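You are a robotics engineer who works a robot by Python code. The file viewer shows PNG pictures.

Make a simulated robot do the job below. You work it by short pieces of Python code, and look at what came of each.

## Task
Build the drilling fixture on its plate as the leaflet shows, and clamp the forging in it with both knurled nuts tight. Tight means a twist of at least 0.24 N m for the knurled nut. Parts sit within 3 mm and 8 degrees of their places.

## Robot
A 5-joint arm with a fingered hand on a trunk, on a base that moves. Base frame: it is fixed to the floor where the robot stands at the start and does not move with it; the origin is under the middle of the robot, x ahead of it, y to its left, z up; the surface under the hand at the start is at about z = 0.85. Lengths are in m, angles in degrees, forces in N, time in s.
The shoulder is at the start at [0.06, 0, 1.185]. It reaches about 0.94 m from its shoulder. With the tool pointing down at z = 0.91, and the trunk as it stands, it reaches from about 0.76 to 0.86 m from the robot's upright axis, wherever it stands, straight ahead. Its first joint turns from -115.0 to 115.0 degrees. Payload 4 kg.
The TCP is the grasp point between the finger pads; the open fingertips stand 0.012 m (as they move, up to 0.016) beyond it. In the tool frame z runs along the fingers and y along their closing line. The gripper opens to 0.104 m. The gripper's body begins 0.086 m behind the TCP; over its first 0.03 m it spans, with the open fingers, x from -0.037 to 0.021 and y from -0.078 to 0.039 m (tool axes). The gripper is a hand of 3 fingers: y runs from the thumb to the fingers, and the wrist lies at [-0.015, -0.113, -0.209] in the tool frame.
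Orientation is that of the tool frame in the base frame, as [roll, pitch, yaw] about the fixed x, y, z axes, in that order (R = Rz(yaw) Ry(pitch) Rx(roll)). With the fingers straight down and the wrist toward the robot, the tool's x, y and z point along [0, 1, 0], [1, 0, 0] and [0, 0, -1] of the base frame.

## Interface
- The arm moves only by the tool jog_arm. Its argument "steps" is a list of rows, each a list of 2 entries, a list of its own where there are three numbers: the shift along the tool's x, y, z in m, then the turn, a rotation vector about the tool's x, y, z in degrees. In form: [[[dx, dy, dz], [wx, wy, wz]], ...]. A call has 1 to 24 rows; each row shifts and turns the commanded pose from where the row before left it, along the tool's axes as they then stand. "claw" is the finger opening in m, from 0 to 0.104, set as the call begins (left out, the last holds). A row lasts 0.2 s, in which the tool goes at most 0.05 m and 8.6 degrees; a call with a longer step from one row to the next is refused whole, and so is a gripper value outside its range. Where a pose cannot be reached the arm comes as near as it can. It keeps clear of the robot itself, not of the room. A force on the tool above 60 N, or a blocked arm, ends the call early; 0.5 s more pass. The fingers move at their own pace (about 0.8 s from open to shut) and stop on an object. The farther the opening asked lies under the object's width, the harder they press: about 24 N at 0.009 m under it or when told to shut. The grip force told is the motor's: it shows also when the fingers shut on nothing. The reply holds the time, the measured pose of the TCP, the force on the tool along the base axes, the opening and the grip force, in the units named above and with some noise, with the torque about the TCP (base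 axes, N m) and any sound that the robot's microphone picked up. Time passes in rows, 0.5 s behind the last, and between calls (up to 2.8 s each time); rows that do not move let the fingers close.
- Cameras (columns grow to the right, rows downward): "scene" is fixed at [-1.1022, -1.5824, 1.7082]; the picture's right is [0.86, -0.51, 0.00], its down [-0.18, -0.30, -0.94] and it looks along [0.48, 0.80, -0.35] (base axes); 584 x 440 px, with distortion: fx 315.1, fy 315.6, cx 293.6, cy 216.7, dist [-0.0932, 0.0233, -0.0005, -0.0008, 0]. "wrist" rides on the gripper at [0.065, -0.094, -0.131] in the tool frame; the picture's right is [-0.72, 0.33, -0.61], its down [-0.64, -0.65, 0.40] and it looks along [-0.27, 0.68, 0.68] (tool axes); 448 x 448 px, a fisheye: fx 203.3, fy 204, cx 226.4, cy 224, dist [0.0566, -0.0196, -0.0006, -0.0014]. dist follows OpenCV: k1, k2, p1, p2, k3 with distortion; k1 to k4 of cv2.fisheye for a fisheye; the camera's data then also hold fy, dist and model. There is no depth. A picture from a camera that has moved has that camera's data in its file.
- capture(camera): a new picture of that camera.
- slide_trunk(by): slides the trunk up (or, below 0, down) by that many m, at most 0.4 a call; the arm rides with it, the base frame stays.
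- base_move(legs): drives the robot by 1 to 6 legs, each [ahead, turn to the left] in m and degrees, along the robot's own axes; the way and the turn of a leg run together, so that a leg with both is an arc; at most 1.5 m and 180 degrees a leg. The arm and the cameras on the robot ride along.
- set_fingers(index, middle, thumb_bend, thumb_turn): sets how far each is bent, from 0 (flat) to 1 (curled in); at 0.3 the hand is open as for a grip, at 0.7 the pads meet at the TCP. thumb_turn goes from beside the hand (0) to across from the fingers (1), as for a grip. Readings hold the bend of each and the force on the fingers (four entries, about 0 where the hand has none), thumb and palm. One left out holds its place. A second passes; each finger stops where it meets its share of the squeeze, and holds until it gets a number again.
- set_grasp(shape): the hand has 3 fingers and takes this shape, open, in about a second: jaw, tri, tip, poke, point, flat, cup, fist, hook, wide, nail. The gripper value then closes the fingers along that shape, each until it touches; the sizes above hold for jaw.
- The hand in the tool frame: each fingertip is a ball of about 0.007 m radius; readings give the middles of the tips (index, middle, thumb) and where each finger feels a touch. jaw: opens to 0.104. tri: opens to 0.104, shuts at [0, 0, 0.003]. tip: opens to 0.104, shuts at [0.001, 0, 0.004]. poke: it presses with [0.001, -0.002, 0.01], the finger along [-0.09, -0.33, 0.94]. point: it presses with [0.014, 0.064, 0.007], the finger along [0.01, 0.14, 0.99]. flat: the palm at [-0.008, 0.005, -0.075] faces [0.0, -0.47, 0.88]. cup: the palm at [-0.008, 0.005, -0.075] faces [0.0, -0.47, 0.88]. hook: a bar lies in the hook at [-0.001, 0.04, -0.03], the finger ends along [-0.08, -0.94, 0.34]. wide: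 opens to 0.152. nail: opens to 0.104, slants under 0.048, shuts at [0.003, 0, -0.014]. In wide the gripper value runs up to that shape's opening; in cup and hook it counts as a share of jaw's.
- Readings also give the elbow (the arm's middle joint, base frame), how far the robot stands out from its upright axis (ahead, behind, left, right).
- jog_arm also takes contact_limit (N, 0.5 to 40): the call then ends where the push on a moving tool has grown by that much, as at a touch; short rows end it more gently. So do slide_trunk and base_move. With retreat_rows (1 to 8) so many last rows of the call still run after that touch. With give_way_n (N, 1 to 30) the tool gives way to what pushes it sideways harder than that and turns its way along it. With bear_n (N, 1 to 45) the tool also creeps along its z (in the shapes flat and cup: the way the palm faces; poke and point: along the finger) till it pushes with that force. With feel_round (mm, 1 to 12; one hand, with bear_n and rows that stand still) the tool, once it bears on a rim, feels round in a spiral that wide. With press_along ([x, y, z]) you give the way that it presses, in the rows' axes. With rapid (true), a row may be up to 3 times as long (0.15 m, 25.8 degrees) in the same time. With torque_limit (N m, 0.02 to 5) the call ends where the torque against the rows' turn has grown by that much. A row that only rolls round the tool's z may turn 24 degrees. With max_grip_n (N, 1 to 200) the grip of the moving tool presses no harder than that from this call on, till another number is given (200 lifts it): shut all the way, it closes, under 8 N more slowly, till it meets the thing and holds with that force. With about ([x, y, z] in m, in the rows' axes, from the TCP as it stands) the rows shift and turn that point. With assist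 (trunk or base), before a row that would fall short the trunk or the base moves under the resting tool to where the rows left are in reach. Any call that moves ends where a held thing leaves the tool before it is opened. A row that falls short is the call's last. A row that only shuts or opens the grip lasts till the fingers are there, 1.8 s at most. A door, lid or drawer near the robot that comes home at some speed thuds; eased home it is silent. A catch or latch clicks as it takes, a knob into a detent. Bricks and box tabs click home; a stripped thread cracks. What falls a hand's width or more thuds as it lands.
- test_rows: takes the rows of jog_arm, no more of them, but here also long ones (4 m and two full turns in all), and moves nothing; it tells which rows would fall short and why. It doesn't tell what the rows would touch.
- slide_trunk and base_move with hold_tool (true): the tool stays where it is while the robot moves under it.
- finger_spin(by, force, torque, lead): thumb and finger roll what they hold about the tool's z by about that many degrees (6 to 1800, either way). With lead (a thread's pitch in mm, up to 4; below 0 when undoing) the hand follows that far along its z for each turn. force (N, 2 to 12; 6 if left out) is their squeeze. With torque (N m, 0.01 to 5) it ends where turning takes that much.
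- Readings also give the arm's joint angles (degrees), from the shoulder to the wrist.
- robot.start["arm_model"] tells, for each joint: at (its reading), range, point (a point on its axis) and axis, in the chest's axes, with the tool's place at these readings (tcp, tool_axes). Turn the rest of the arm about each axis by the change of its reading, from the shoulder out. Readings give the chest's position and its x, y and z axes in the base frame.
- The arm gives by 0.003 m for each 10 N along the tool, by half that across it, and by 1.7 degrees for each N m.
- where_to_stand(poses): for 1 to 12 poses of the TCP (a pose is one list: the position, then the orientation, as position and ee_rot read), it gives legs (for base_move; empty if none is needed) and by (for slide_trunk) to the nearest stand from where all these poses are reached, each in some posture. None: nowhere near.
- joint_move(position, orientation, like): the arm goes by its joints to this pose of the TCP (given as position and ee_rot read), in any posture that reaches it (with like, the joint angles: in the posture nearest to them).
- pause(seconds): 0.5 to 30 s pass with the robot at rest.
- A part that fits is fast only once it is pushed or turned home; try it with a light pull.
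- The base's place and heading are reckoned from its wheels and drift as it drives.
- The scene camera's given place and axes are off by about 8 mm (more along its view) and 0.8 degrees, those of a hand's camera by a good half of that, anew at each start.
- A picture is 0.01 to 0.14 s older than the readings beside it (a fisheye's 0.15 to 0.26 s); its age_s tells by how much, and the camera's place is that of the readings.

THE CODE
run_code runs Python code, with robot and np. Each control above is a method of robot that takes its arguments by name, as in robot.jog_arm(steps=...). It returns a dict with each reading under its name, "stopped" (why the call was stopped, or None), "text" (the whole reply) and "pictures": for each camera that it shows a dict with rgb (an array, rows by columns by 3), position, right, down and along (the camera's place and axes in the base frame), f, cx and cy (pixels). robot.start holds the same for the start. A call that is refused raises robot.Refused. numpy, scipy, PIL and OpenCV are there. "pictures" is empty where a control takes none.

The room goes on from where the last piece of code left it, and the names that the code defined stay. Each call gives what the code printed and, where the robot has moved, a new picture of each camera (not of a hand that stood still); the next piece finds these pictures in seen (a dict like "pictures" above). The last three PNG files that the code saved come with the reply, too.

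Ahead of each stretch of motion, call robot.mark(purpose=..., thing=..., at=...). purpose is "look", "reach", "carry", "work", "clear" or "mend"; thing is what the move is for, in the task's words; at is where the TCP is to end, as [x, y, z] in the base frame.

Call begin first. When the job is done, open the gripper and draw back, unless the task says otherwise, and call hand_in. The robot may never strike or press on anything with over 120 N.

Request:
begin()

```text
The code runs in /workdir/runs/start0.
clock: 0.0
position: [0.3888, -0.2007, 1.2017]
ee_rot: [-179.9, -0.3, 55.8]
ft_force: [0.2, 0.7, -0.2]
torque: [-0.01, -0.02, 0.0]
grip_width: 0.1036
finger_force: 0.0
shape: jaw
bend: [0.3, 0.3, 0.3, 0.97]
finger forces: [0.0, 0.1, 0.1, 0.1, 0.0, 0.0]
fingertips: [[0.0059, 0.0578, 0.0037], [-0.0106, 0.0596, 0.004], [0.0, -0.0589, 0.0016]]
joint angles: [33.7, -17.8, 0.0, 131.3, 0.0, 29.5, 0.5]
elbow: [0.0056, 0.039, 1.5207]
trunk travel left (down, up): [-0.698, 0.292]
robot x, y, heading: [0.0022, -0.0002, -0.0]
stands out: [0.452, 0.286, 0.326, 0.326]
chest position: [0.0009, 0.0003, 1.1852]
chest axes: [[1.0, 0.0, 0.0], [0.0, 1.0, -0.0001], [0.0, 0.0001, 1.0]]
at 0 s; pictures: scene, wrist
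```

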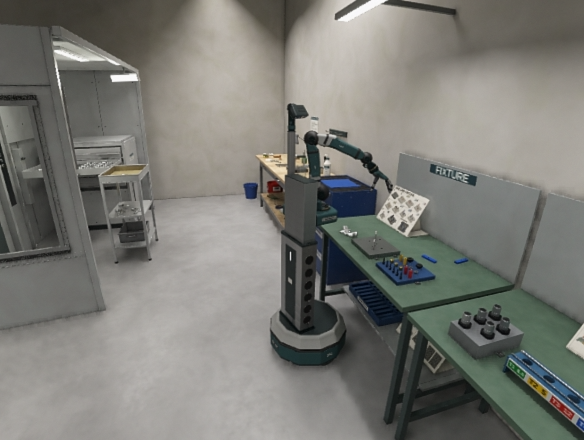

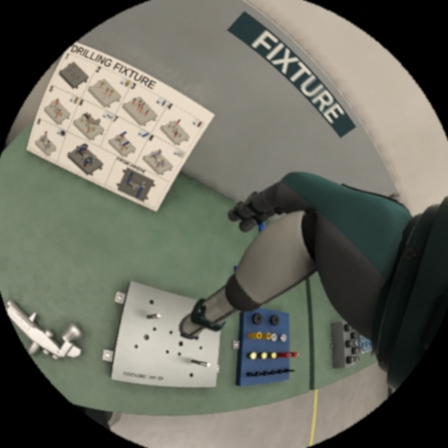

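```python
import numpy as np, cv2
from PIL import Image
print(robot.start.keys())
for k,v in robot.start.items():
    if k not in ('pictures',): print(k, v)
for c,p in robot.start['pictures'].items():
    print(c,{k:v for k,v in p.items() if k!='rgb'})
def up(img,box,s,name):
    im=Image.fromarray(img).crop(box)
    im=im.resize((int(im.width*s),int(im.height*s)),Image.LANCZOS); im.save(name)
w=robot.start['pictures']['wrist']['rgb']; s=robot.start['pictures']['scene']['rgb']
up(w,(15,30,230,220),5,'a.png')
up(w,(0,260,320,400),4,'b.png')
up(s,(300,150,500,320),6,'c.png')
```

```text
dict_keys(['stopped', 'text', 'clock', 'position', 'ee_rot', 'ft_force', 'torque', 'grip_width', 'finger_force', 'shape', 'bend', 'finger forces', 'fingertips', 'joint angles', 'elbow', 'trunk travel left (down, up)', 'robot x, y, heading', 'stands out', 'chest position', 'chest axes', 'pictures', 'arm_model'])
stopped None
text clock: 0.0
position: [0.3888, -0.2007, 1.2017]
ee_rot: [-179.9, -0.3, 55.8]
ft_force: [0.2, 0.7, -0.2]
torque: [-0.01, -0.02, 0.0]
grip_width: 0.1036
finger_force: 0.0
shape: jaw
bend: [0.3, 0.3, 0.3, 0.97]
finger forces: [0.0, 0.1, 0.1, 0.1, 0.0, 0.0]
fingertips: [[0.0059, 0.0578, 0.0037], [-0.0106, 0.0596, 0.004], [0.0, -0.0589, 0.0016]]
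joint angles: [33.7, -17.8, 0.0, 131.3, 0.0, 29.5, 0.5]
elbow: [0.0056, 0.039, 1.5207]
trunk travel left (down, up): [-0.698, 0.292]
robot x, y, heading: [0.0022, -0.0002, -0.0]
stands out: [0.452, 0.286, 0.326, 0.326]
chest position: [0.0009, 0.0003, 1.1852]
chest axes: [[1.0, 0.0, 0.0], [0.0, 1.0, -0.0001], [0.0, 0.0001, 1.0]]
clock 0.0
position [0.3888, -0.2007, 1.2017]
ee_rot [-179.9, -0.3, 55.8]
ft_force [0.2, 0.7, -0.2]
torque [-0.01, -0.02, 0.0]
grip_width 0.1036
finger_force 0.0
shape jaw
bend [0.3, 0.3, 0.3, 0.97]
finger forces [0.0, 0.1, 0.1, 0.1, 0.0, 0.0]
fingertips [[0.0059, 0.0578, 0.0037], [-0.0106, 0.0596, 0.004], [0.0, -0.0589, 0.0016]]
joint angles [33.7, -17.8, 0.0, 131.3, 0.0, 29.5, 0.5]
elbow [0.0056, 0.039, 1.5207]
trunk travel left (down, up) [-0.698, 0.292]
robot x, y, heading [0.0022, -0.0002, -0.0]
stands out [0.452, 0.286, 0.326, 0.326]
chest position [0.0009, 0.0003, 1.1852]
chest axes [[1.0, 0.0, 0.0], [0.0, 1.0, -0.0001], [0.0, 0.0001, 1.0]]
arm_model {'at': [33.73, -17.76, 0.0, 131.33, 0.0, 29.49, 0.53], 'range': [[-112.0, 112.0], [-18.0, 155.0], [0.0, 0.0], [2.0, 147.0], [0.0, 0.0], [-115.0, 115.0], [-172.0, 172.0]], 'point': [[0.06, -0.0001, -0.0999], [0.06, -0.0001, 0.0001], [0.0342, 0.0172, 0.097], [0.0035, 0.0376, 0.3347], [0.1024, -0.0284, 0.3235], [0.2863, -0.1511, 0.2271], [0.3212, -0.1745, 0.1711]], 'axis': [[0.0, 0.0001, -1.0], [0.5553, 0.8317, 0.0], [0.0, 0.0, 0.0], [0.5553, 0.8317, 0.0], [0.0, 0.0, 0.0], [0.5553, 0.8317, 0.0], [0.4998, -0.3336, -0.7993]], 'slides': [False, False, False, False, False, False, False], 'tcp': [0.3891, -0.2012, 0.0178], 'tool_axes': [[0.5614, 0.8275, 0.0056], [0.8276, -0.5614, -0.0012], [0.0021, 0.0053, -1.0]]}
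scene {'position': array([-1.1022, -1.5824,  1.7082]), 'right': array([ 0.8572, -0.5149,  0.    ]), 'down': array([-0.1786, -0.2973, -0.9379]), 'along': array([ 0.483 ,  0.804 , -0.3468]), 'f': 315.1, 'cx': 293.6, 'cy': 216.7, 'fy': 315.6, 'dist': array([-0.0932,  0.0233, -0.0005, -0.0008,  0.    ]), 'model': 'radial', 'age_s': 0.068}
wrist {'position': array([ 0.3479, -0.0942,  1.3335]), 'right': array([-0.1379, -0.7813,  0.6088]), 'down': array([-0.8986, -0.1599, -0.4086]), 'along': array([ 0.4166, -0.6034, -0.68  ]), 'f': 203.3, 'cx': 226.4, 'cy': 224.0, 'fy': 204.0, 'dist': array([ 0.0566, -0.0196, -0.0006, -0.0014]), 'model': 'fisheye', 'age_s': 0.219}
at 0 s; pictures: a.png, b.png, c.png
```

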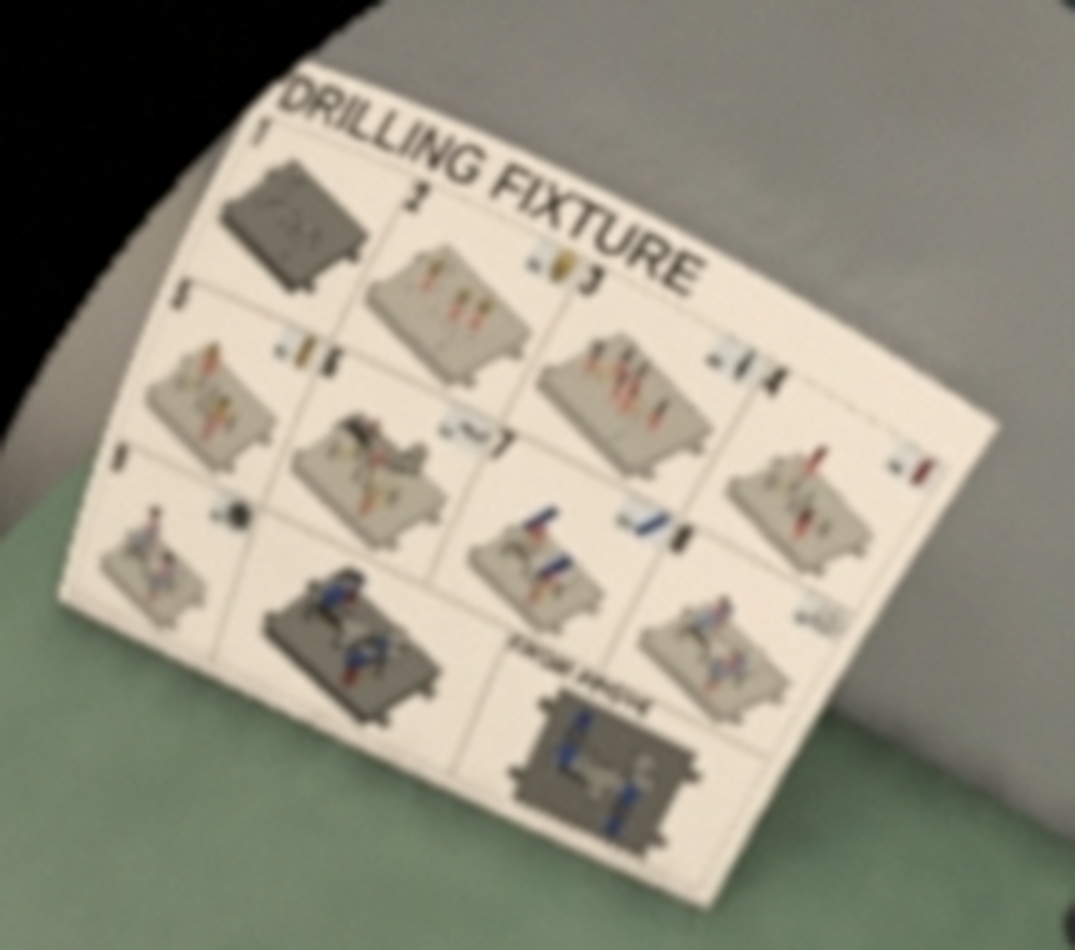

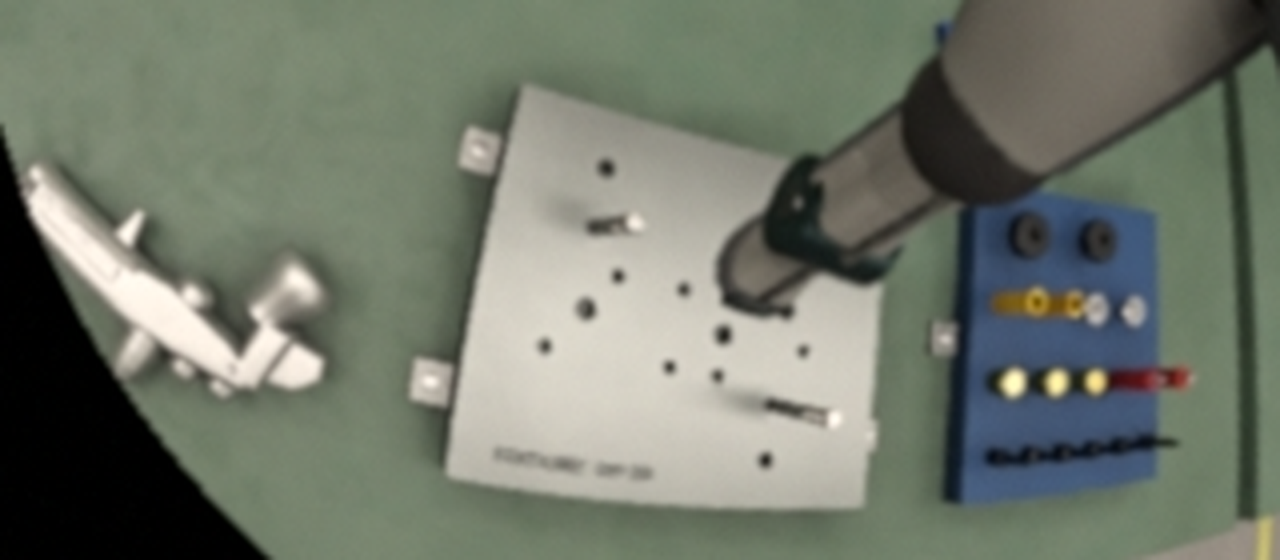

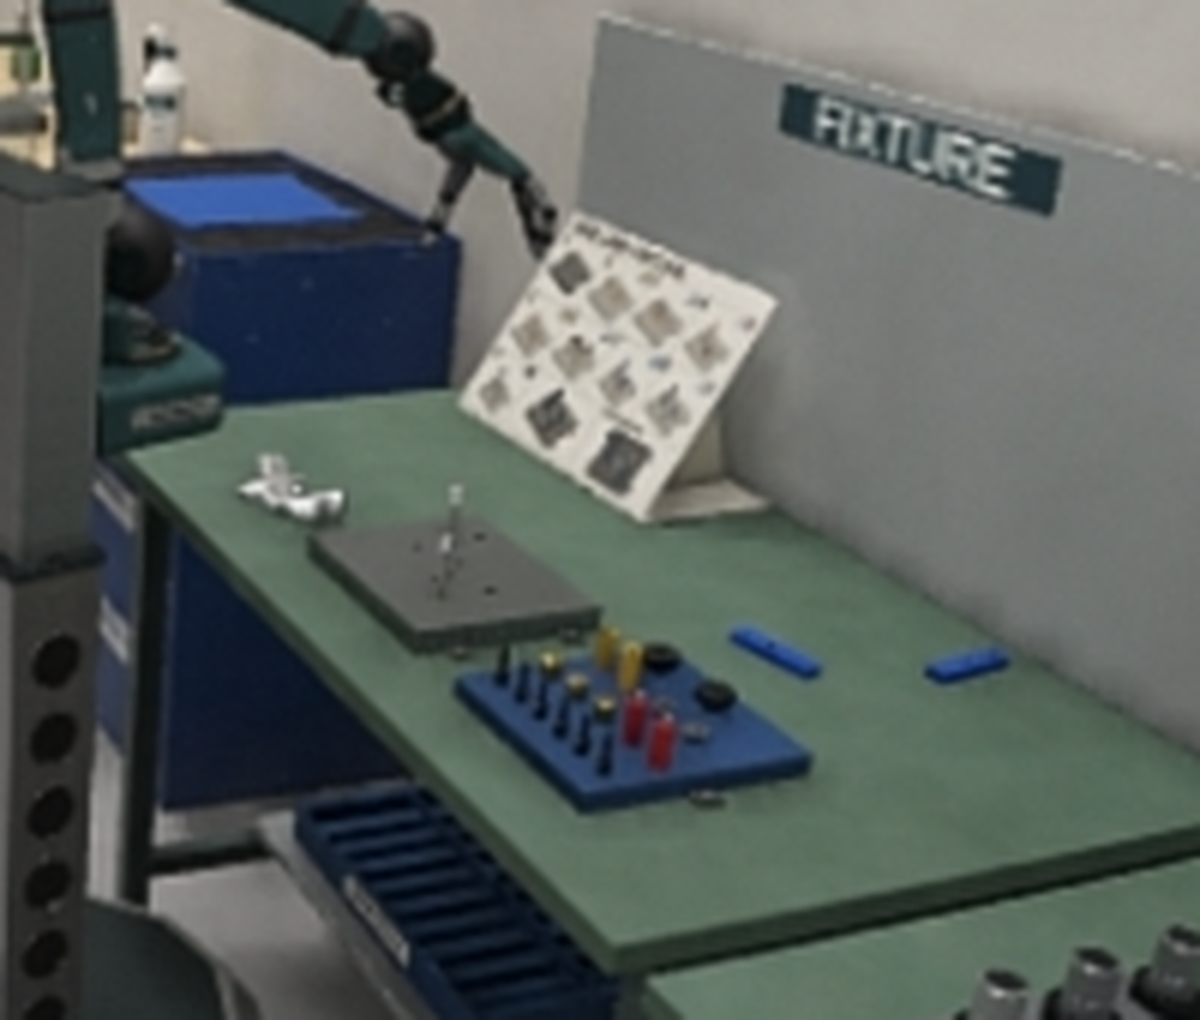

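```python
from scipy.spatial.transform import Rotation as Rot
from scipy.optimize import least_squares
np.set_printoptions(precision=4,suppress=True,linewidth=160)
def camR(p): return np.stack([p['right'],p['down'],p['along']],1)
def proj(p,X):
    X=np.atleast_2d(np.asarray(X,float)); c=(X-p['position'])@camR(p)
    d=p['dist']
    if p['model']=='fisheye':
        r=np.hypot(c[:,0],c[:,1]); th=np.arctan2(r,c[:,2])
        td=th*(1+d[0]*th**2+d[1]*th**4+d[2]*th**6+d[3]*th**8)
        k=td/np.maximum(r,1e-12); x=c[:,0]*k; y=c[:,1]*k
    else:
        a=c[:,0]/c[:,2]; b=c[:,1]/c[:,2]; r2=a*a+b*b; k=1+d[0]*r2+d[1]*r2**2+d[4]*r2**3
        x=a*k+2*d[2]*a*b+d[3]*(r2+2*a*a); y=b*k+d[2]*(r2+2*b*b)+2*d[3]*a*b
    return np.stack([p['f']*x+p['cx'],p['fy']*y+p['cy']],1)
def ray(p,uv):
    uv=np.atleast_2d(np.asarray(uv,float)); d=p['dist']
    x=(uv[:,0]-p['cx'])/p['f']; y=(uv[:,1]-p['cy'])/p['fy']
    if p['model']=='fisheye':
        td=np.hypot(x,y); th=td.copy()
        for i in range(20):
            f=th*(1+d[0]*th**2+d[1]*th**4+d[2]*th**6+d[3]*th**8)-td
            th-=f/(1+3*d[0]*th**2+5*d[1]*th**4+7*d[2]*th**6+9*d[3]*th**8)
        k=np.sin(th)/np.maximum(td,1e-12); c=np.stack([x*k,y*k,np.cos(th)],1)
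    else:
        K=np.array([[p['f'],0,p['cx']],[0,p['fy'],p['cy']],[0,0,1]])
        n=cv2.undistortPoints(uv.reshape(-1,1,2),K,d).reshape(-1,2)
        c=np.c_[n,np.ones(len(n))]; c/=np.linalg.norm(c,axis=1)[:,None]
    return c@camR(p).T
def onz(p,uv,z):
    r=ray(p,uv); t=(z-p['position'][2])/r[:,2]; return p['position']+r*t[:,None]
def tri(obs):
    A=np.zeros((3,3)); b=np.zeros(3)
    for p,uv in obs:
        r=ray(p,uv)[0]; M=np.eye(3)-np.outer(r,r); A+=M; b+=M@p['position']
    X=np.linalg.solve(A,b); return X,[float(np.linalg.norm(proj(p,X)[0]-np.array(uv))) for p,uv in obs]
def avgcap(cam,n=6):
    ps=[robot.capture(camera=cam)['pictures'][cam] for i in range(n)]
    q=dict(ps[-1]); q['rgbf']=np.mean([p['rgb'].astype(np.float32) for p in ps],0); q['rgb']=np.clip(q['rgbf']+.5,0,255).astype(np.uint8)
    for k in('position','right','down','along'): q[k]=np.mean([p[k] for p in ps],0)
    U,_,Vt=np.linalg.svd(camR(q)); R=U@Vt; q['right'],q['down'],q['along']=R[:,0],R[:,1],R[:,2]
    return q
def ortho(p,x0,x1,y0,y1,z,res,name=None,grid=None):
    # picture: up = +x, left = +y
    xs=np.arange(x1,x0,-res); ys=np.arange(y1,y0,-res)
    Y,X=np.meshgrid(ys,xs); P=np.stack([X.ravel(),Y.ravel(),np.full(X.size,z)],1)
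    uv=proj(p,P).astype(np.float32); src=p.get('rgbf',p['rgb'])
    im=cv2.remap(src,uv[:,0].reshape(X.shape),uv[:,1].reshape(X.shape),cv2.INTER_CUBIC)
    im=np.ascontiguousarray(np.clip(im,0,255).astype(np.uint8))
    if grid:
        for gx in np.arange(np.ceil(x0/grid)*grid,x1,grid):
            r=int(round((x1-gx)/res)); cv2.line(im,(0,r),(12,r),(255,255,0),1); cv2.putText(im,'%.2f'%gx,(14,r+4),0,0.4,(255,255,0),1)
        for gy in np.arange(np.ceil(y0/grid)*grid,y1,grid):
            c=int(round((y1-gy)/res)); cv2.line(im,(c,0),(c,12),(255,255,0),1); cv2.putText(im,'%.2f'%gy,(c-16,24),0,0.4,(255,255,0),1)
    if name: Image.fromarray(im).save(name)
    return im
W0=avgcap('wrist',8); S0=avgcap('scene',8)
print(W0['position'],S0['position'])
ortho(W0,0.15,0.9,-0.65,0.45,0.85,0.001,'a.png',0.05)
ortho(S0,0.15,0.9,-0.65,0.45,0.85,0.001,'b.png',0.05)
for nm,a,b in [('TL',(15+300/5,30+60/5),(300+575/6,150+212/6)),('TR',(15+998/5,30+422/5),(300+778/6,150+297/6)),('BR',(15+708/5,30+908/5),(300+645/6,150+520/6)),('BL',(15+58/5,30+598/5),(300+460/6,150+405/6))]:
    print(nm,tri([(W0,np.array(a)-.5),(S0,np.array(b)-.5)]))
```

```text
[ 0.3479 -0.0942  1.3335] [-1.1022 -1.5824  1.7082]
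TL (array([0.8758, 0.0936, 1.0942]), [8.913355127323412, 2.6785292673036274])
TR (array([ 0.7788, -0.3018,  1.0945]), [8.208500478068997, 3.0078877692253174])
BR (array([ 0.642 , -0.2684,  0.8202]), [5.05323432917609, 2.1502147937724327])
BL (array([0.7816, 0.1752, 0.7928]), [4.204083215458278, 1.5661686104784995])
at 0 s; pictures: a.png, b.png
```

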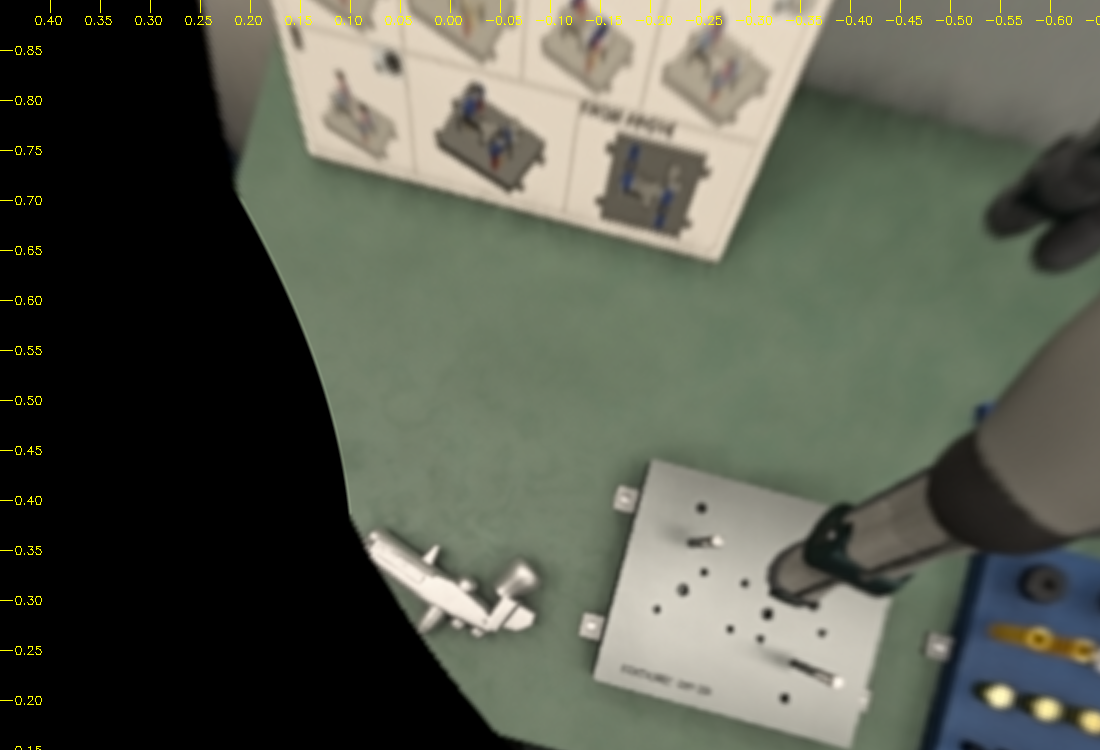

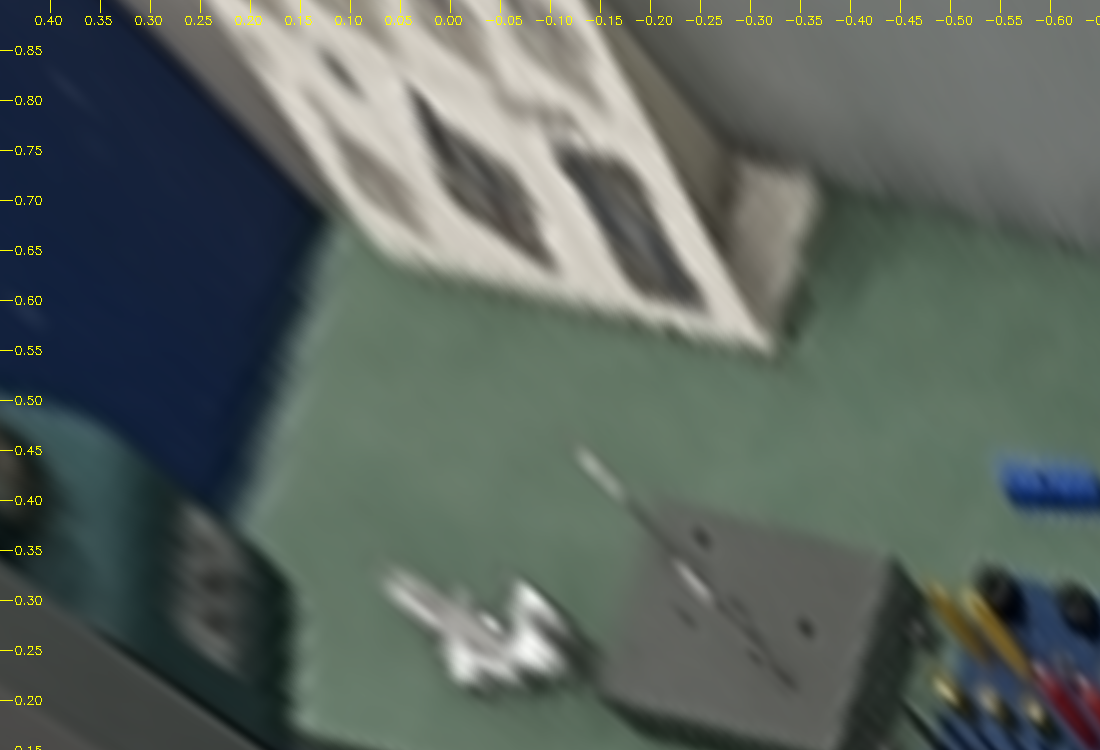

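```python
import time
AM=robot.start['arm_model']
def fk(q,chest=None,CA=None,full=False):
    T=np.eye(4); pts=[]
    for i in range(7):
        a=np.array(AM['axis'][i]); p=np.array(AM['point'][i])
        pts.append((T@np.r_[p,1])[:3])
        if np.linalg.norm(a)<.5: continue
        R=Rot.from_rotvec(a/np.linalg.norm(a)*np.radians(q[i]-AM['at'][i])).as_matrix()
        M=np.eye(4); M[:3,:3]=R; M[:3,3]=p-R@p; T=T@M
    R0=np.array(AM['tool_axes']).T; U,_,Vt=np.linalg.svd(R0); R0=U@Vt
    P=(T@np.r_[AM['tcp'],1])[:3]; R=T[:3,:3]@R0
    if chest is not None:
        C=np.eye(3) if CA is None else np.array(CA).T
        P=chest+C@P; R=C@R; pts=[chest+C@x for x in pts]
    return (P,R,pts) if full else (P,R)
P,R=fk([0,0,0,90,0,53,0]); print(P,R)
P,R,pts=fk([0,0,0,0,0,0,0],full=True); print(P,R,np.array(pts))
def Rof(e): return Rot.from_euler('xyz',e,degrees=True).as_matrix()
def eof(R): return Rot.from_matrix(R).as_euler('xyz',degrees=True)
def down_yaw(xy,sh=(0.0609,0.0003)):
    return np.degrees(np.arctan2(xy[1]-sh[1],xy[0]-sh[0]))+90
for xy in [(0.3,-0.3),(0.2,-0.6),(0.3,0.0),(0.42,-0.6),(0.5,0),(0.6,0),(0.7,0),(0.8,0)]:
    for z in (0.87,):
        try:
            r=robot.where_to_stand(poses=[[xy[0],xy[1],z,180,0,down_yaw(xy)]])
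            print(xy,z,r['text'])
        except Exception as e: print(e)
```

```text
[0.5654 0.0151 0.1676] [[-0.      1.     -0.0001]
 [ 1.      0.      0.    ]
 [ 0.     -0.0001 -1.    ]]
[0.0954 0.0151 0.9295] [[-0.     -0.7986  0.6019]
 [ 1.     -0.      0.    ]
 [-0.      0.6019  0.7986]] [[ 0.06   -0.0001 -0.0999]
 [ 0.06   -0.0001  0.0001]
 [ 0.06   -0.      0.1019]
 [ 0.0974 -0.0001  0.3395]
 [ 0.0601 -0.0001  0.4529]
 [ 0.06   -0.      0.6941]
 [ 0.0601 -0.0001  0.7641]]
(0.3, -0.3) 0.87 legs: [[0.0, -15.0]]
by: 0.0
(0.2, -0.6) 0.87 legs: [[0.0, -90.0], [0.075, 0.0], [0.0, 90.0]]
by: 0.0
(0.3, 0.0) 0.87 legs: [[0.0, -15.0]]
by: 0.2
(0.42, -0.6) 0.87 legs: [[0.0, -63.4], [0.1677, 0.0], [0.0, 63.4]]
by: 0.0
(0.5, 0) 0.87 legs: [[0.0, -15.0]]
by: 0.0
(0.6, 0) 0.87 legs: [[0.0, -15.0]]
by: 0.0
(0.7, 0) 0.87 legs: [[0.0, -15.0]]
by: 0.0
(0.8, 0) 0.87 legs: [[0.075, 0.0], [0.0, -15.0]]
by: 0.0
at 0 s; pictures: scene, wrist
```

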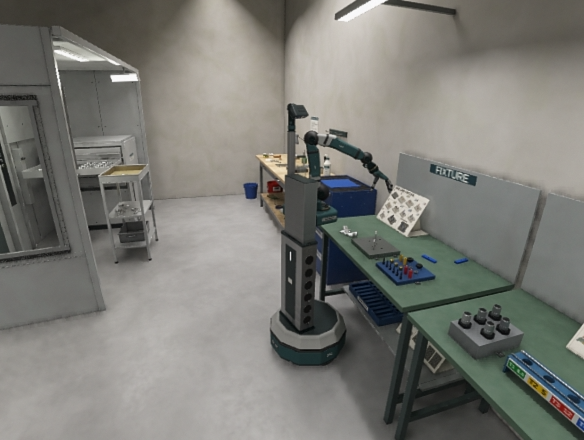

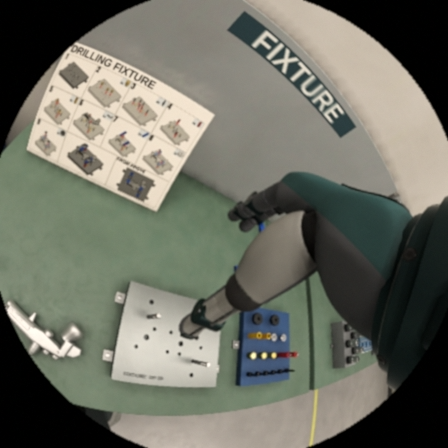

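```python
def Ry(a): return Rot.from_euler('y',a,degrees=True).as_matrix()
def Rz(a): return Rot.from_euler('z',a,degrees=True).as_matrix()
def Rx(a): return Rot.from_euler('x',a,degrees=True).as_matrix()
P00,R00=fk([0]*7); WT=P00-np.array([0.06,0,0.6941]); SH=np.array([0.06,0,0])
L1=np.hypot(0.0374,0.3395); L2=np.hypot(0.0374,0.3546); A1=np.degrees(np.arctan2(0.0374,0.3395)); A2=np.degrees(np.arctan2(-0.0374,0.3546))
ST=dict(robot.start)
def chest(st=None):
    st=st or ST
    return np.array(st['chest position']),np.array(st['chest axes']).T
def ik(P,phi=143.0,roll=0.0,ch=None):
    c,C=ch if ch is not None else chest()
    p=C.T@(np.asarray(P,float)-c)-SH
    o=Ry(phi)@Rz(roll)@WT
    rr=np.hypot(p[0],p[1]); az=np.degrees(np.arctan2(p[1],p[0])-np.arcsin(o[1]/rr))
    r=np.sqrt(rr**2-o[1]**2)-o[0]; h=p[2]-o[2]; d=np.hypot(r,h)
    cg=(d*d-L1*L1-L2*L2)/(2*L1*L2); ok=abs(cg)<=1; g=np.degrees(np.arccos(np.clip(cg,-1,1)))
    t1=np.degrees(np.arctan2(r,h))-np.degrees(np.arctan2(L2*np.sin(np.radians(g)),L1+L2*np.cos(np.radians(g))))
    j2=t1-A1; j4=g+A1-A2
    q=np.array([-az,j2,0,j4,0,phi-j2-j4,roll])
    R=C@Rz(az)@Ry(phi)@Rz(roll)@R00
    ok=ok and all(lo-1e-6<=v<=hi+1e-6 for v,(lo,hi) in zip(q,AM['range']))
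    return q,R,ok
q,R,ok=ik(ST['position'],143.06,0.53); print(q,eof(R),ok)
def rows_between(P0,R0,poses):
    rows=[]
    for P,R in poses:
        rows.append([(R0.T@(np.asarray(P)-P0)).tolist(),np.degrees(Rot.from_matrix(R0.T@R).as_rotvec()).tolist()]); P0,R0=np.asarray(P),R
    return rows
P0=np.array(ST['position']); R0=Rof(ST['ee_rot'])
for xy in [(0.3,-0.3),(0.2,-0.35),(0.2,-0.6),(0.13,-0.55),(0.3,0.0),(0.42,-0.6),(0.5,-0.8),(0.5,0),(0.7,0)]:
    P=[xy[0],xy[1],0.87]; q,R,ok=ik(P)
    r=robot.test_rows(steps=rows_between(P0,R0,[(P,R)]))
    print(xy,q.round(1),ok,r['text'])
```

```text
[ 33.7996 -17.8708   0.     131.6589   0.      29.2719   0.53  ] [-179.9366   -0.3145   55.7768] True
(0.3, -0.3) [ 53.7  37.    0.  143.2   0.  -37.2   0. ] True every row is in reach
fingertips at the last pose, as now bent (base frame): [[0.34, -0.344, 0.868], [0.327, -0.355, 0.867], [0.266, -0.253, 0.869]]
(0.2, -0.35) [ 70.6  36.8   0.  144.4   0.  -38.2   0. ] True would fall short: row 1 (row 1: joint 3 at its end (1 is at the shoulder); short by 0.251 m and 22.0 degrees; another posture of the arm reaches the last pose; with assist the robot looks for a place from which the rows are in reach)
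fingertips at the last pose, as now bent (base frame): [[0.226, -0.403, 0.868], [0.21, -0.41, 0.867], [0.181, -0.295, 0.869]]
(0.2, -0.6) [78.4 51.8  0.  97.6  0.  -6.4  0. ] True would fall short: row 1 (row 1: the arm can't take that pose from this posture; short by 0.485 m and 39.0 degrees; another posture of the arm reaches the last pose; with assist the robot looks for a place from which the rows are in reach)
fingertips at the last pose, as now bent (base frame): [[0.219, -0.656, 0.868], [0.202, -0.661, 0.867], [0.189, -0.543, 0.869]]
(0.13, -0.55) [ 84.4  46.3   0.  111.3   0.  -14.6   0. ] True would fall short: row 1 (row 1: the arm can't take that pose from this posture; short by 0.449 m and 41.0 degrees; another posture of the arm reaches the last pose; with assist the robot looks for a place from which the rows are in reach)
fingertips at the last pose, as now bent (base frame): [[0.143, -0.608, 0.868], [0.126, -0.611, 0.867], [0.125, -0.492, 0.869]]
(0.3, 0.0) [  3.7  42.4   0.  165.2   0.  -64.6   0. ] False would fall short: row 1 (row 1: joint 2 at its end (1 is at the shoulder); short by 0.385 m and 30.0 degrees; the last pose is in reach with the trunk moved by 0.15 m; with assist the robot looks for a place from which the rows are in reach)
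fingertips at the last pose, as now bent (base frame): [[0.359, 0.002, 0.868], [0.358, -0.015, 0.867], [0.241, 0.003, 0.869]]
(0.42, -0.6) [60.3 61.7  0.  75.3  0.   6.   0. ] True would fall short: row 1 (row 1: the arm can't take that pose from this posture; short by 0.426 m and 21.0 degrees; another posture of the arm reaches the last pose; with assist the robot looks for a place from which the rows are in reach)
fingertips at the last pose, as now bent (base frame): [[0.455, -0.648, 0.868], [0.441, -0.657, 0.867], [0.392, -0.549, 0.869]]
(0.5, -0.8) [62.2 91.3  0.  12.3  0.  39.4  0. ] False would fall short: row 1 (row 1: the arm can't take that pose from this posture; short by 0.633 m and 25.0 degrees; no clear posture reaches the last pose from here; with assist the robot looks for a place from which the rows are in reach)
fingertips at the last pose, as now bent (base frame): [[0.533, -0.849, 0.868], [0.519, -0.858, 0.867], [0.473, -0.748, 0.869]]
(0.5, 0) [  2.   38.9   0.  133.6   0.  -29.5   0. ] True every row is in reach
fingertips at the last pose, as now bent (base frame): [[0.558, 0.004, 0.868], [0.559, -0.013, 0.867], [0.441, 0.002, 0.869]]
(0.7, 0) [ 1.4 54.2  0.  92.   0.  -3.2  0. ] True would fall short: row 1 (row 1: the arm can't take that pose from this posture; short by 0.412 m and 27.0 degrees; another posture of the arm reaches the last pose; with assist the robot looks for a place from which the rows are in reach)
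fingertips at the last pose, as now bent (base frame): [[0.759, 0.004, 0.868], [0.759, -0.013, 0.867], [0.641, 0.001, 0.869]]
at 0 s; pictures: scene, wrist
```

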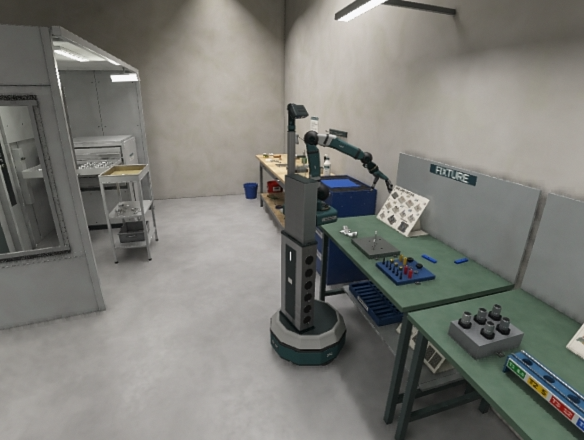

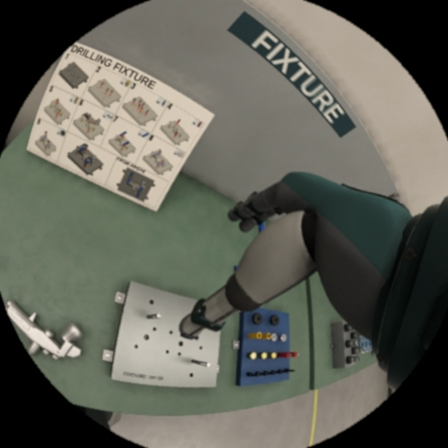

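```python
cw=np.array([(15+300/5,30+60/5),(15+998/5,30+422/5),(15+708/5,30+908/5),(15+58/5,30+598/5)])-.5
def leaf(par):
    x,y,yaw,tilt,w,h=par; u=np.array([np.sin(np.radians(yaw)),-np.cos(np.radians(yaw)),0]); n=np.array([np.cos(np.radians(yaw)),np.sin(np.radians(yaw)),0])
    v=n*np.sin(np.radians(tilt))+np.array([0,0,1])*np.cos(np.radians(tilt)); BL=np.array([x,y,0.835])
    return BL,u,v,w,h
def lc(par):
    BL,u,v,w,h=leaf(par); return np.array([BL+v*h,BL+v*h+u*w,BL+u*w,BL])
r=least_squares(lambda p:(proj(W0,lc(p))-cw)[1:].ravel(),[0.76,0.15,-14,25,0.44,0.3]); LP=r.x; print(LP,r.fun,lc(LP),proj(W0,lc(LP))[0],cw[0])
# camera in the tool frame
Rt=Rof(robot.start['ee_rot']); pw=robot.start['pictures']['wrist']
CAM_T=Rt.T@(pw['position']-np.array(robot.start['position'])); CAM_R=Rt.T@camR(pw); print(CAM_T,CAM_R.T)
def vcam(P,R):
    q={k:W0[k] for k in('f','fy','cx','cy','dist','model')}; q['position']=np.asarray(P)+R@CAM_T; M=R@CAM_R
    q['right'],q['down'],q['along']=M[:,0],M[:,1],M[:,2]; return q
mask=np.zeros((448,448),np.uint8); cv2.circle(mask,(226,224),232,1,-1)
cv2.fillPoly(mask,[np.array([(225,212),(250,188),(295,168),(350,180),(400,200),(448,190),(448,448),(390,400),(370,330),(315,280),(250,305),(222,332),(178,342),(178,315),(225,278),(260,235),(235,235)])],0)
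BL,u,v,w,h=leaf(LP); nrm=np.cross(u,v)
G=np.array([BL+u*w*a+v*h*b for a in np.linspace(.03,.97,9) for b in np.linspace(.03,.86,7)])
dist=cv2.distanceTransform(np.pad(mask,1),cv2.DIST_L2,3)[1:-1,1:-1]
HP=np.array([[x,y,z] for x in(-.04,.03) for y in(-.08,.08) for z in(.015,-.12)]+[CAM_T.tolist()])
def score(x,verbose=False):
    q,R,ok=ik(x[:3],x[3],x[4])
    if not ok or q[3]<15 or abs(q[5])>105 or q[1]<-12: return 10
    c=vcam(x[:3],R); uv=proj(c,G); ij=np.clip(uv.round().astype(int),0,447)
    vis=(dist[ij[:,1],ij[:,0]]>3)
    a=proj(c,G+u*.001)-uv; b=proj(c,G+v*.001)-uv
    sv=np.linalg.svd(np.stack([a,b],2),compute_uv=False)[:,1]
    hp=x[:3]+HP@R.T; cl=((hp-BL)@nrm).min(); 
    if verbose: print(q.round(1),vis.mean(),sv.min(),sv.mean(),sv.max(),cl,hp[:,2].min())
    return -np.mean(np.log(sv+.05))+6*(1-vis.mean())+30*max(0,0.07-cl)+30*max(0,0.95-hp[:,2].min())+0.001*abs(x[4])+0.001*abs(x[3]-143)
from scipy.optimize import differential_evolution as de
r=de(score,[(0.4,0.8),(-0.35,0.2),(0.93,1.3),(60,170),(-90,90)],seed=1,maxiter=80,popsize=20,polish=False); XL=r.x; print(XL,r.fun); score(XL,True)
c=vcam(XL[:3],ik(XL[:3],XL[3],XL[4])[1]); im=np.dstack([mask*120]*3).astype(np.uint8)
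for a in proj(c,G): cv2.circle(im,tuple(int(t) for t in a),2,(255,255,0),-1)
Image.fromarray(im).save('a.png')
```

```text
[  0.7594   0.1485 -14.7768  32.5677   0.4363   0.3151] [ 0. -0. -0.  0. -0.  0.] [[ 0.9234  0.1053  1.1005]
 [ 0.8122 -0.3166  1.1005]
 [ 0.6482 -0.2733  0.835 ]
 [ 0.7594  0.1485  0.835 ]] [74.3259 40.3002] [74.5 41.5]
[ 0.0658 -0.0939 -0.1313] [[-0.7205  0.324  -0.6131]
 [-0.6395 -0.6526  0.4064]
 [-0.2685  0.6849  0.6774]]
[  0.7068  -0.1331   1.1024 112.1637 -68.528 ] 0.5557592346222695
[  9.3  28.7   0.  111.6   0.  -28.1 -68.5] 1.0 0.37322568537783857 0.59290721791255 0.7652016052132647 0.07093901348013773 1.065505362689126
at 0 s; pictures: a.png
```

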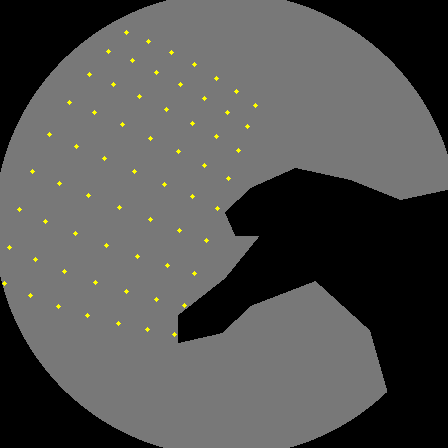

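```python
def grid(a0,a1,b0,b1,n=5): return np.array([BL+u*w*a+v*h*b for a in np.linspace(a0,a1,n) for b in np.linspace(b0,b1,n)])
def onleaf(p,name,res=0.0004,box=(0,1,0,1)):
    A,B=np.meshgrid(np.arange(box[0]*w,box[1]*w,res),np.arange(box[3]*h,box[2]*h,-res))
    P=BL+A.reshape(-1,1)*u+B.reshape(-1,1)*v; uv=proj(p,P).astype(np.float32)
    im=cv2.remap(p.get('rgbf',p['rgb']),uv[:,0].reshape(A.shape),uv[:,1].reshape(A.shape),cv2.INTER_CUBIC)
    im=np.clip(im,0,255).astype(np.uint8); Image.fromarray(im).save(name); return im
onleaf(W0,'a.png')
HP=np.array([[x,y,z] for x in(-.04,.03) for y in(-.08,.08) for z in(.015,-.12)]+[(CAM_T+d).tolist() for d in np.array([[.02,0,0],[0,-.03,-.03]])])
def score(x,verbose=False):
    q,R,ok=ik(x[:3],x[3],x[4])
    if not ok or q[3]<15 or abs(q[5])>105 or q[1]<-12: return 10
    c=vcam(x[:3],R); uv=proj(c,G); ij=np.clip(uv.round().astype(int),0,447)
    vis=(dist[ij[:,1],ij[:,0]]>3)
    a=proj(c,G+u*.001)-uv; b=proj(c,G+v*.001)-uv
    sv=np.linalg.svd(np.stack([a,b],2),compute_uv=False)[:,1]
    hp=x[:3]+HP@R.T; cl=((hp-BL)@nrm).min(); 
    if verbose: print(q.round(1),vis.mean(),sv.min(),sv.mean(),sv.max(),cl,hp[:,2].min())
    return -np.mean(np.log(sv+.05))+6*(1-vis.mean())+50*max(0,0.05-cl)+50*max(0,0.90-hp[:,2].min())+0.001*abs(x[4])+0.001*abs(x[3]-143)
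XS={}
for nm,bx in [('above',(.68,.95,.03,.3)),('low',(.3,.95,.03,.58)),('top',(.25,.98,.3,.86))]:
    G=grid(*bx)
    r=de(score,[(0.4,0.85),(-0.45,0.2),(0.9,1.3),(60,190),(-150,150)],seed=1,maxiter=80,popsize=20,polish=False); XS[nm]=r.x; print(nm,r.x,r.fun); score(r.x,True)
```

```text
above [  0.6703  -0.2229   0.9995  75.7614 -43.7347] -0.043591495061914426
[ 18.9  60.6   0.  109.5   0.  -94.4 -43.7] 1.0 0.805779043292352 1.1275026757970512 1.343465360381555 0.05043117889496272 0.9040326102004981
low [  0.6589  -0.1932   1.0047 107.3921 -21.3455] 0.32807177358836975
[ 18.   39.3   0.  118.    0.  -49.9 -21.3] 1.0 0.5696617706981763 0.7174067886560914 0.8582848437514561 0.05008387132605064 0.9402628686019089
top [  0.6391  -0.0717   0.9719 147.5164  78.0285] 0.37580606058910926
[ 10.8  34.7   0.  112.2   0.    0.6  78. ] 1.0 0.47605212762616056 0.7043986003502376 0.8755995997086727 0.050060178896696096 0.9062838022547208
at 0 s; pictures: a.png
```

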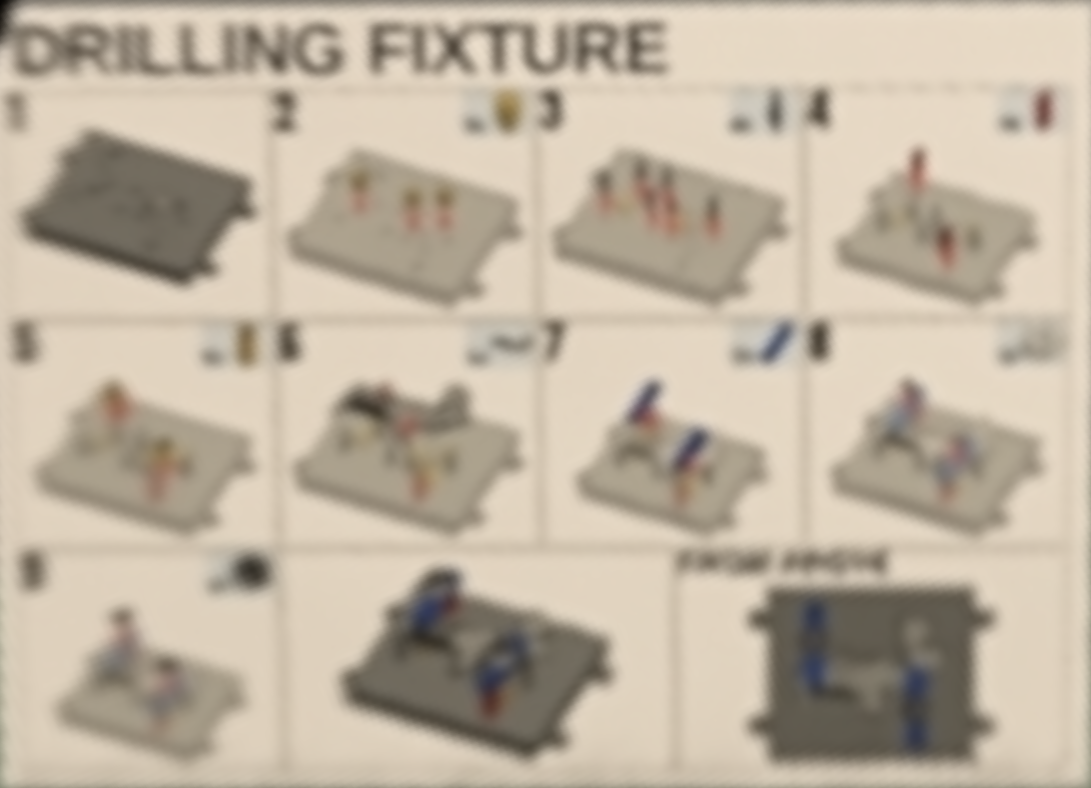

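```python
LOG=[]
def upd(r,show=True):
    global ST
    ST=dict(ST); ST.update({k:v for k,v in r.items() if k not in('pictures',)}); LOG.append({k:v for k,v in r.items() if k!='pictures'})
    if show: print(r['text'])
    return r
def cur():
    q=ST['joint angles']; return np.array(ST['position']),Rof(ST['ee_rot']),q[1]+q[3]+q[5],q[6]
from scipy.interpolate import PchipInterpolator,CubicSpline
def plan(wps,vmax=0.04,wmax=7.5,n=None,start=None,ch=None):
    P0,R0,ph,ro=start or cur()
    W=np.array([np.r_[P0,ph,ro]]+[np.r_[w_[:3],(w_[3] if len(w_)>3 else 143.),(w_[4] if len(w_)>4 else 0.)] for w_ in map(np.asarray,wps)])
    sc=np.array([1/vmax]*3+[1/wmax]*2); s=np.r_[0,np.cumsum(np.maximum(np.linalg.norm(np.diff(W,axis=0)*sc,axis=1),1e-3)**.75)]
    f=PchipInterpolator(s,W,axis=0); ss=np.linspace(0,s[-1],400); D=f(ss); Rs=[ik(d[:3],d[3],d[4],ch)[1] for d in D]
    dr=np.degrees((Rot.from_matrix(Rs[:-1]).inv()*Rot.from_matrix(Rs[1:])).magnitude())
    c=np.r_[0,np.cumsum(np.maximum(np.maximum(np.linalg.norm(np.diff(D[:,:3],axis=0),axis=1)/vmax,dr/wmax),1e-9))]
    if n is None: n=int(np.ceil(c[-1]+(2.0 if c[-1]>1.5 else 0.5)))
    vv=np.minimum(1,np.minimum(np.arange(1,n+1),np.arange(n,0,-1))/3.); t=np.cumsum(vv)/vv.sum()*c[-1]
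    D=f(np.interp(t,c,ss)); poses=[]; qs=[]
    for d in D:
        q,R,ok=ik(d[:3],d[3],d[4],ch); qs.append(q)
        if not ok: print('IK out of range',d,q.round(1))
        poses.append((d[:3],R))
    return rows_between(P0,R0,poses),poses,np.array(qs)
def go(wps,test=True,show=True,vmax=0.04,wmax=7.5,n=None,**kw):
    rows,poses,qs=plan(wps,vmax,wmax,n)
    if test:
        t=robot.test_rows(steps=rows[:24])
        if 'every row is in reach' not in t['text']: print(t['text']); raise RuntimeError('reach')
    for i in range(0,len(rows),24):
        r=upd(robot.jog_arm(steps=rows[i:i+24],**kw),show)
        if r['stopped']: break
    return r
r=robot.capture(camera='wrist'); print(r.keys(), r['text'])
rows,poses,qs=plan([XL]); print(len(rows),qs.round(0)); print(robot.test_rows(steps=rows)['text'])
robot.mark(purpose='look',thing='leaflet',at=XL[:3].tolist())
r=go([XL])
W1=avgcap('wrist',8); onleaf(W1,'a.png')
print(XL,eof(poses[-1][1]),fk(ST['joint angles'],*[np.array(ST[k]) for k in('chest position','chest axes')])[0])
```

```text
dict_keys(['stopped', 'text', 'taken', 'pictures']) taken
15 [[ 33. -17.   0. 132.   0.  28.  -1.]
 [ 31. -16.   0. 131.   0.  25.  -4.]
 [ 29. -13.   0. 131.   0.  21.  -9.]
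 [ 26. -10.   0. 131.   0.  16. -14.]
 [ 24.  -7.   0. 130.   0.  12. -18.]
 [ 22.  -4.   0. 129.   0.   7. -24.]
 [ 20.  -1.   0. 128.   0.   3. -29.]
 [ 18.   3.   0. 127.   0.  -2. -34.]
 [ 16.   7.   0. 125.   0.  -7. -40.]
 [ 15.  11.   0. 123.   0. -11. -45.]
 [ 13.  15.   0. 121.   0. -16. -51.]
 [ 12.  19.   0. 118.   0. -20. -57.]
 [ 10.  24.   0. 115.   0. -24. -63.]
 [ 10.  27.   0. 113.   0. -27. -67.]
 [  9.  29.   0. 112.   0. -28. -69.]]
every row is in reach
fingertips at the last pose, as now bent (base frame): [[0.752, -0.096, 1.099], [0.758, -0.103, 1.114], [0.662, -0.171, 1.1]]
clock: 3.5
position: [0.7089, -0.1329, 1.1031]
ee_rot: [174.9, 59.8, 124.5]
ft_force: [0.8, -0.3, 0.5]
torque: [-0.01, 0.0, 0.04]
grip_width: 0.1035
finger_force: 0.2
shape: jaw
bend: [0.3, 0.3, 0.3, 0.97]
finger forces: [0.0, 0.0, 0.0, 0.1, 0.1, 0.1]
fingertips: [[0.0059, 0.0578, 0.0037], [-0.0106, 0.0596, 0.004], [0.0, -0.0589, 0.0016]]
joint angles: [9.2, 28.9, 0.0, 111.3, 0.0, -28.2, -68.6]
elbow: [0.252, -0.0324, 1.4635]
joints allow a turn about the tool's z of: [0.0, 0.0]
trunk travel left (down, up): [-0.698, 0.292]
robot x, y, heading: [0.0022, -0.0002, -0.0]
stands out: [0.769, 0.286, 0.326, 0.326]
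chest position: [0.0009, 0.0003, 1.1852]
chest axes: [[1.0, 0.0, 0.0], [0.0, 1.0, -0.0001], [0.0, 0.0001, 1.0]]
[  0.7068  -0.1331   1.1024 112.1637 -68.528 ] [175.0691  59.5272 124.5228] [ 0.7086 -0.1324  1.1025]
at 4 s; pictures: scene, wrist, a.png
```

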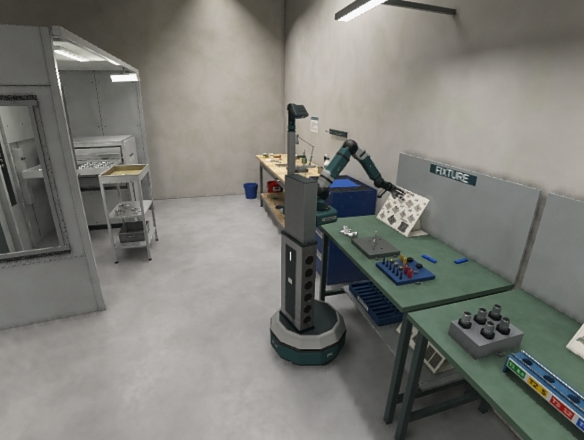

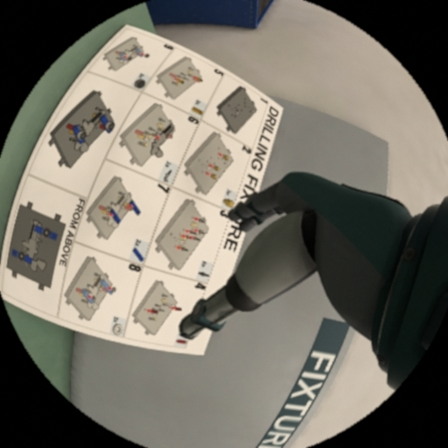

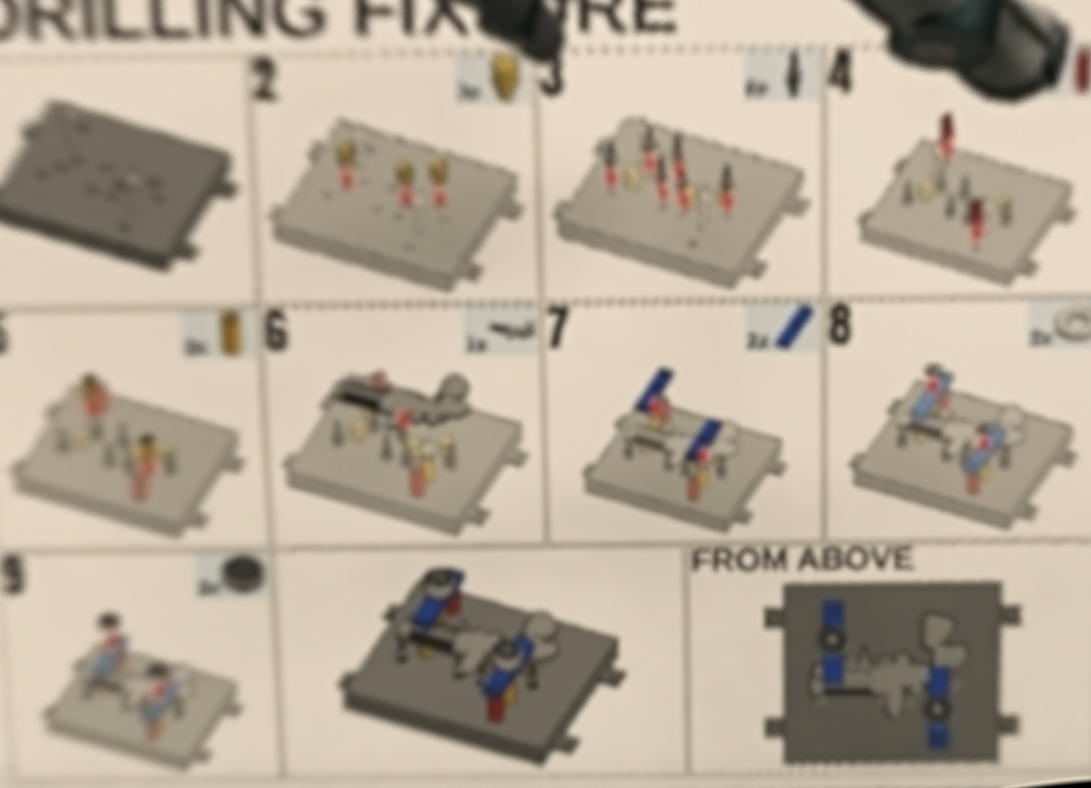

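```python
# correspondences: rectified pixel in view 0 / view 1
def rect2px(p,xy,res=0.0004):
    xy=np.atleast_2d(xy); return proj(p,BL+xy[:,:1]*res*u+(h-xy[:,1:]*res)*v)
c0=np.array([(268,90),(535,90),(803,90),(272,320),(540,318),(803,315),(278,548),(675,547),(803,545),(768,588),(975,588),(975,760),(768,762),(251,571),(918,160)],float)
c1=np.array([(250,58),(538,50),(825,48),(263,305),(545,303),(825,298),(275,550),(685,545),(827,543),(784,583),(1000,582),(1000,762),(784,763),(243,574),(947,125)],float)
a0=rect2px(W0,c0); a1=rect2px(W1,c1)
Xs=[]
for i in range(len(c0)):
    X,e=tri([(W0,a0[i]),(W1,a1[i])]); Xs.append(X); print(X,np.round(e,2),round(float((X-BL)@nrm),4))
Xs=np.array(Xs); cen=Xs.mean(0); n2=np.linalg.svd(Xs-cen)[2][2]; n2*=np.sign(n2@nrm); print(n2,nrm)
def onplane(p,uv,c,n):
    r=ray(p,uv); return p['position']+r*(((c-p['position'])@n)/(r@n))[:,None]
C4=onplane(W0,cw,cen,n2); print(C4)
```

```text
[0.8495 0.0017 1.0839] [0.2  0.32] 0.029
[ 0.8184 -0.0969  1.0867] [0.16 0.28] 0.0347
[ 0.7914 -0.1935  1.0875] [0.06 0.1 ] 0.0363
[0.8102 0.0129 1.0062] [0.15 0.26] 0.0217
[ 0.7825 -0.0872  1.0078] [0.3  0.61] 0.0235
[ 0.7515 -0.1834  1.0127] [0.42 0.85] 0.0308
[0.778  0.0274 0.918 ] [0.21 0.37] 0.0036
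[ 0.7212 -0.1245  0.9359] [0.27 0.57] 0.0268
[ 0.7016 -0.17    0.9443] [0.42 0.91] 0.0375
[ 0.7008 -0.1557  0.9277] [0.09 0.19] 0.0323
[ 0.6839 -0.2322  0.9246] [0.19 0.39] 0.0279
[ 0.6506 -0.2237  0.8688] [0.27 0.55] 0.0269
[ 0.6695 -0.1476  0.8696] [0.39 0.83] 0.0282
[0.7693 0.0371 0.9164] [0.35 0.61] 0.0118
[ 0.7681 -0.2318  1.0647] [0.03 0.05] 0.0348
[-0.8223  0.2888  0.4904] [-0.8149  0.2149  0.5383]
[[ 0.9019  0.0962  1.1061]
 [ 0.7723 -0.2975  1.1205]
 [ 0.631  -0.2631  0.8635]
 [ 0.7589  0.1482  0.8356]]
at 4 s; pictures: none, as the robot has not moved
```

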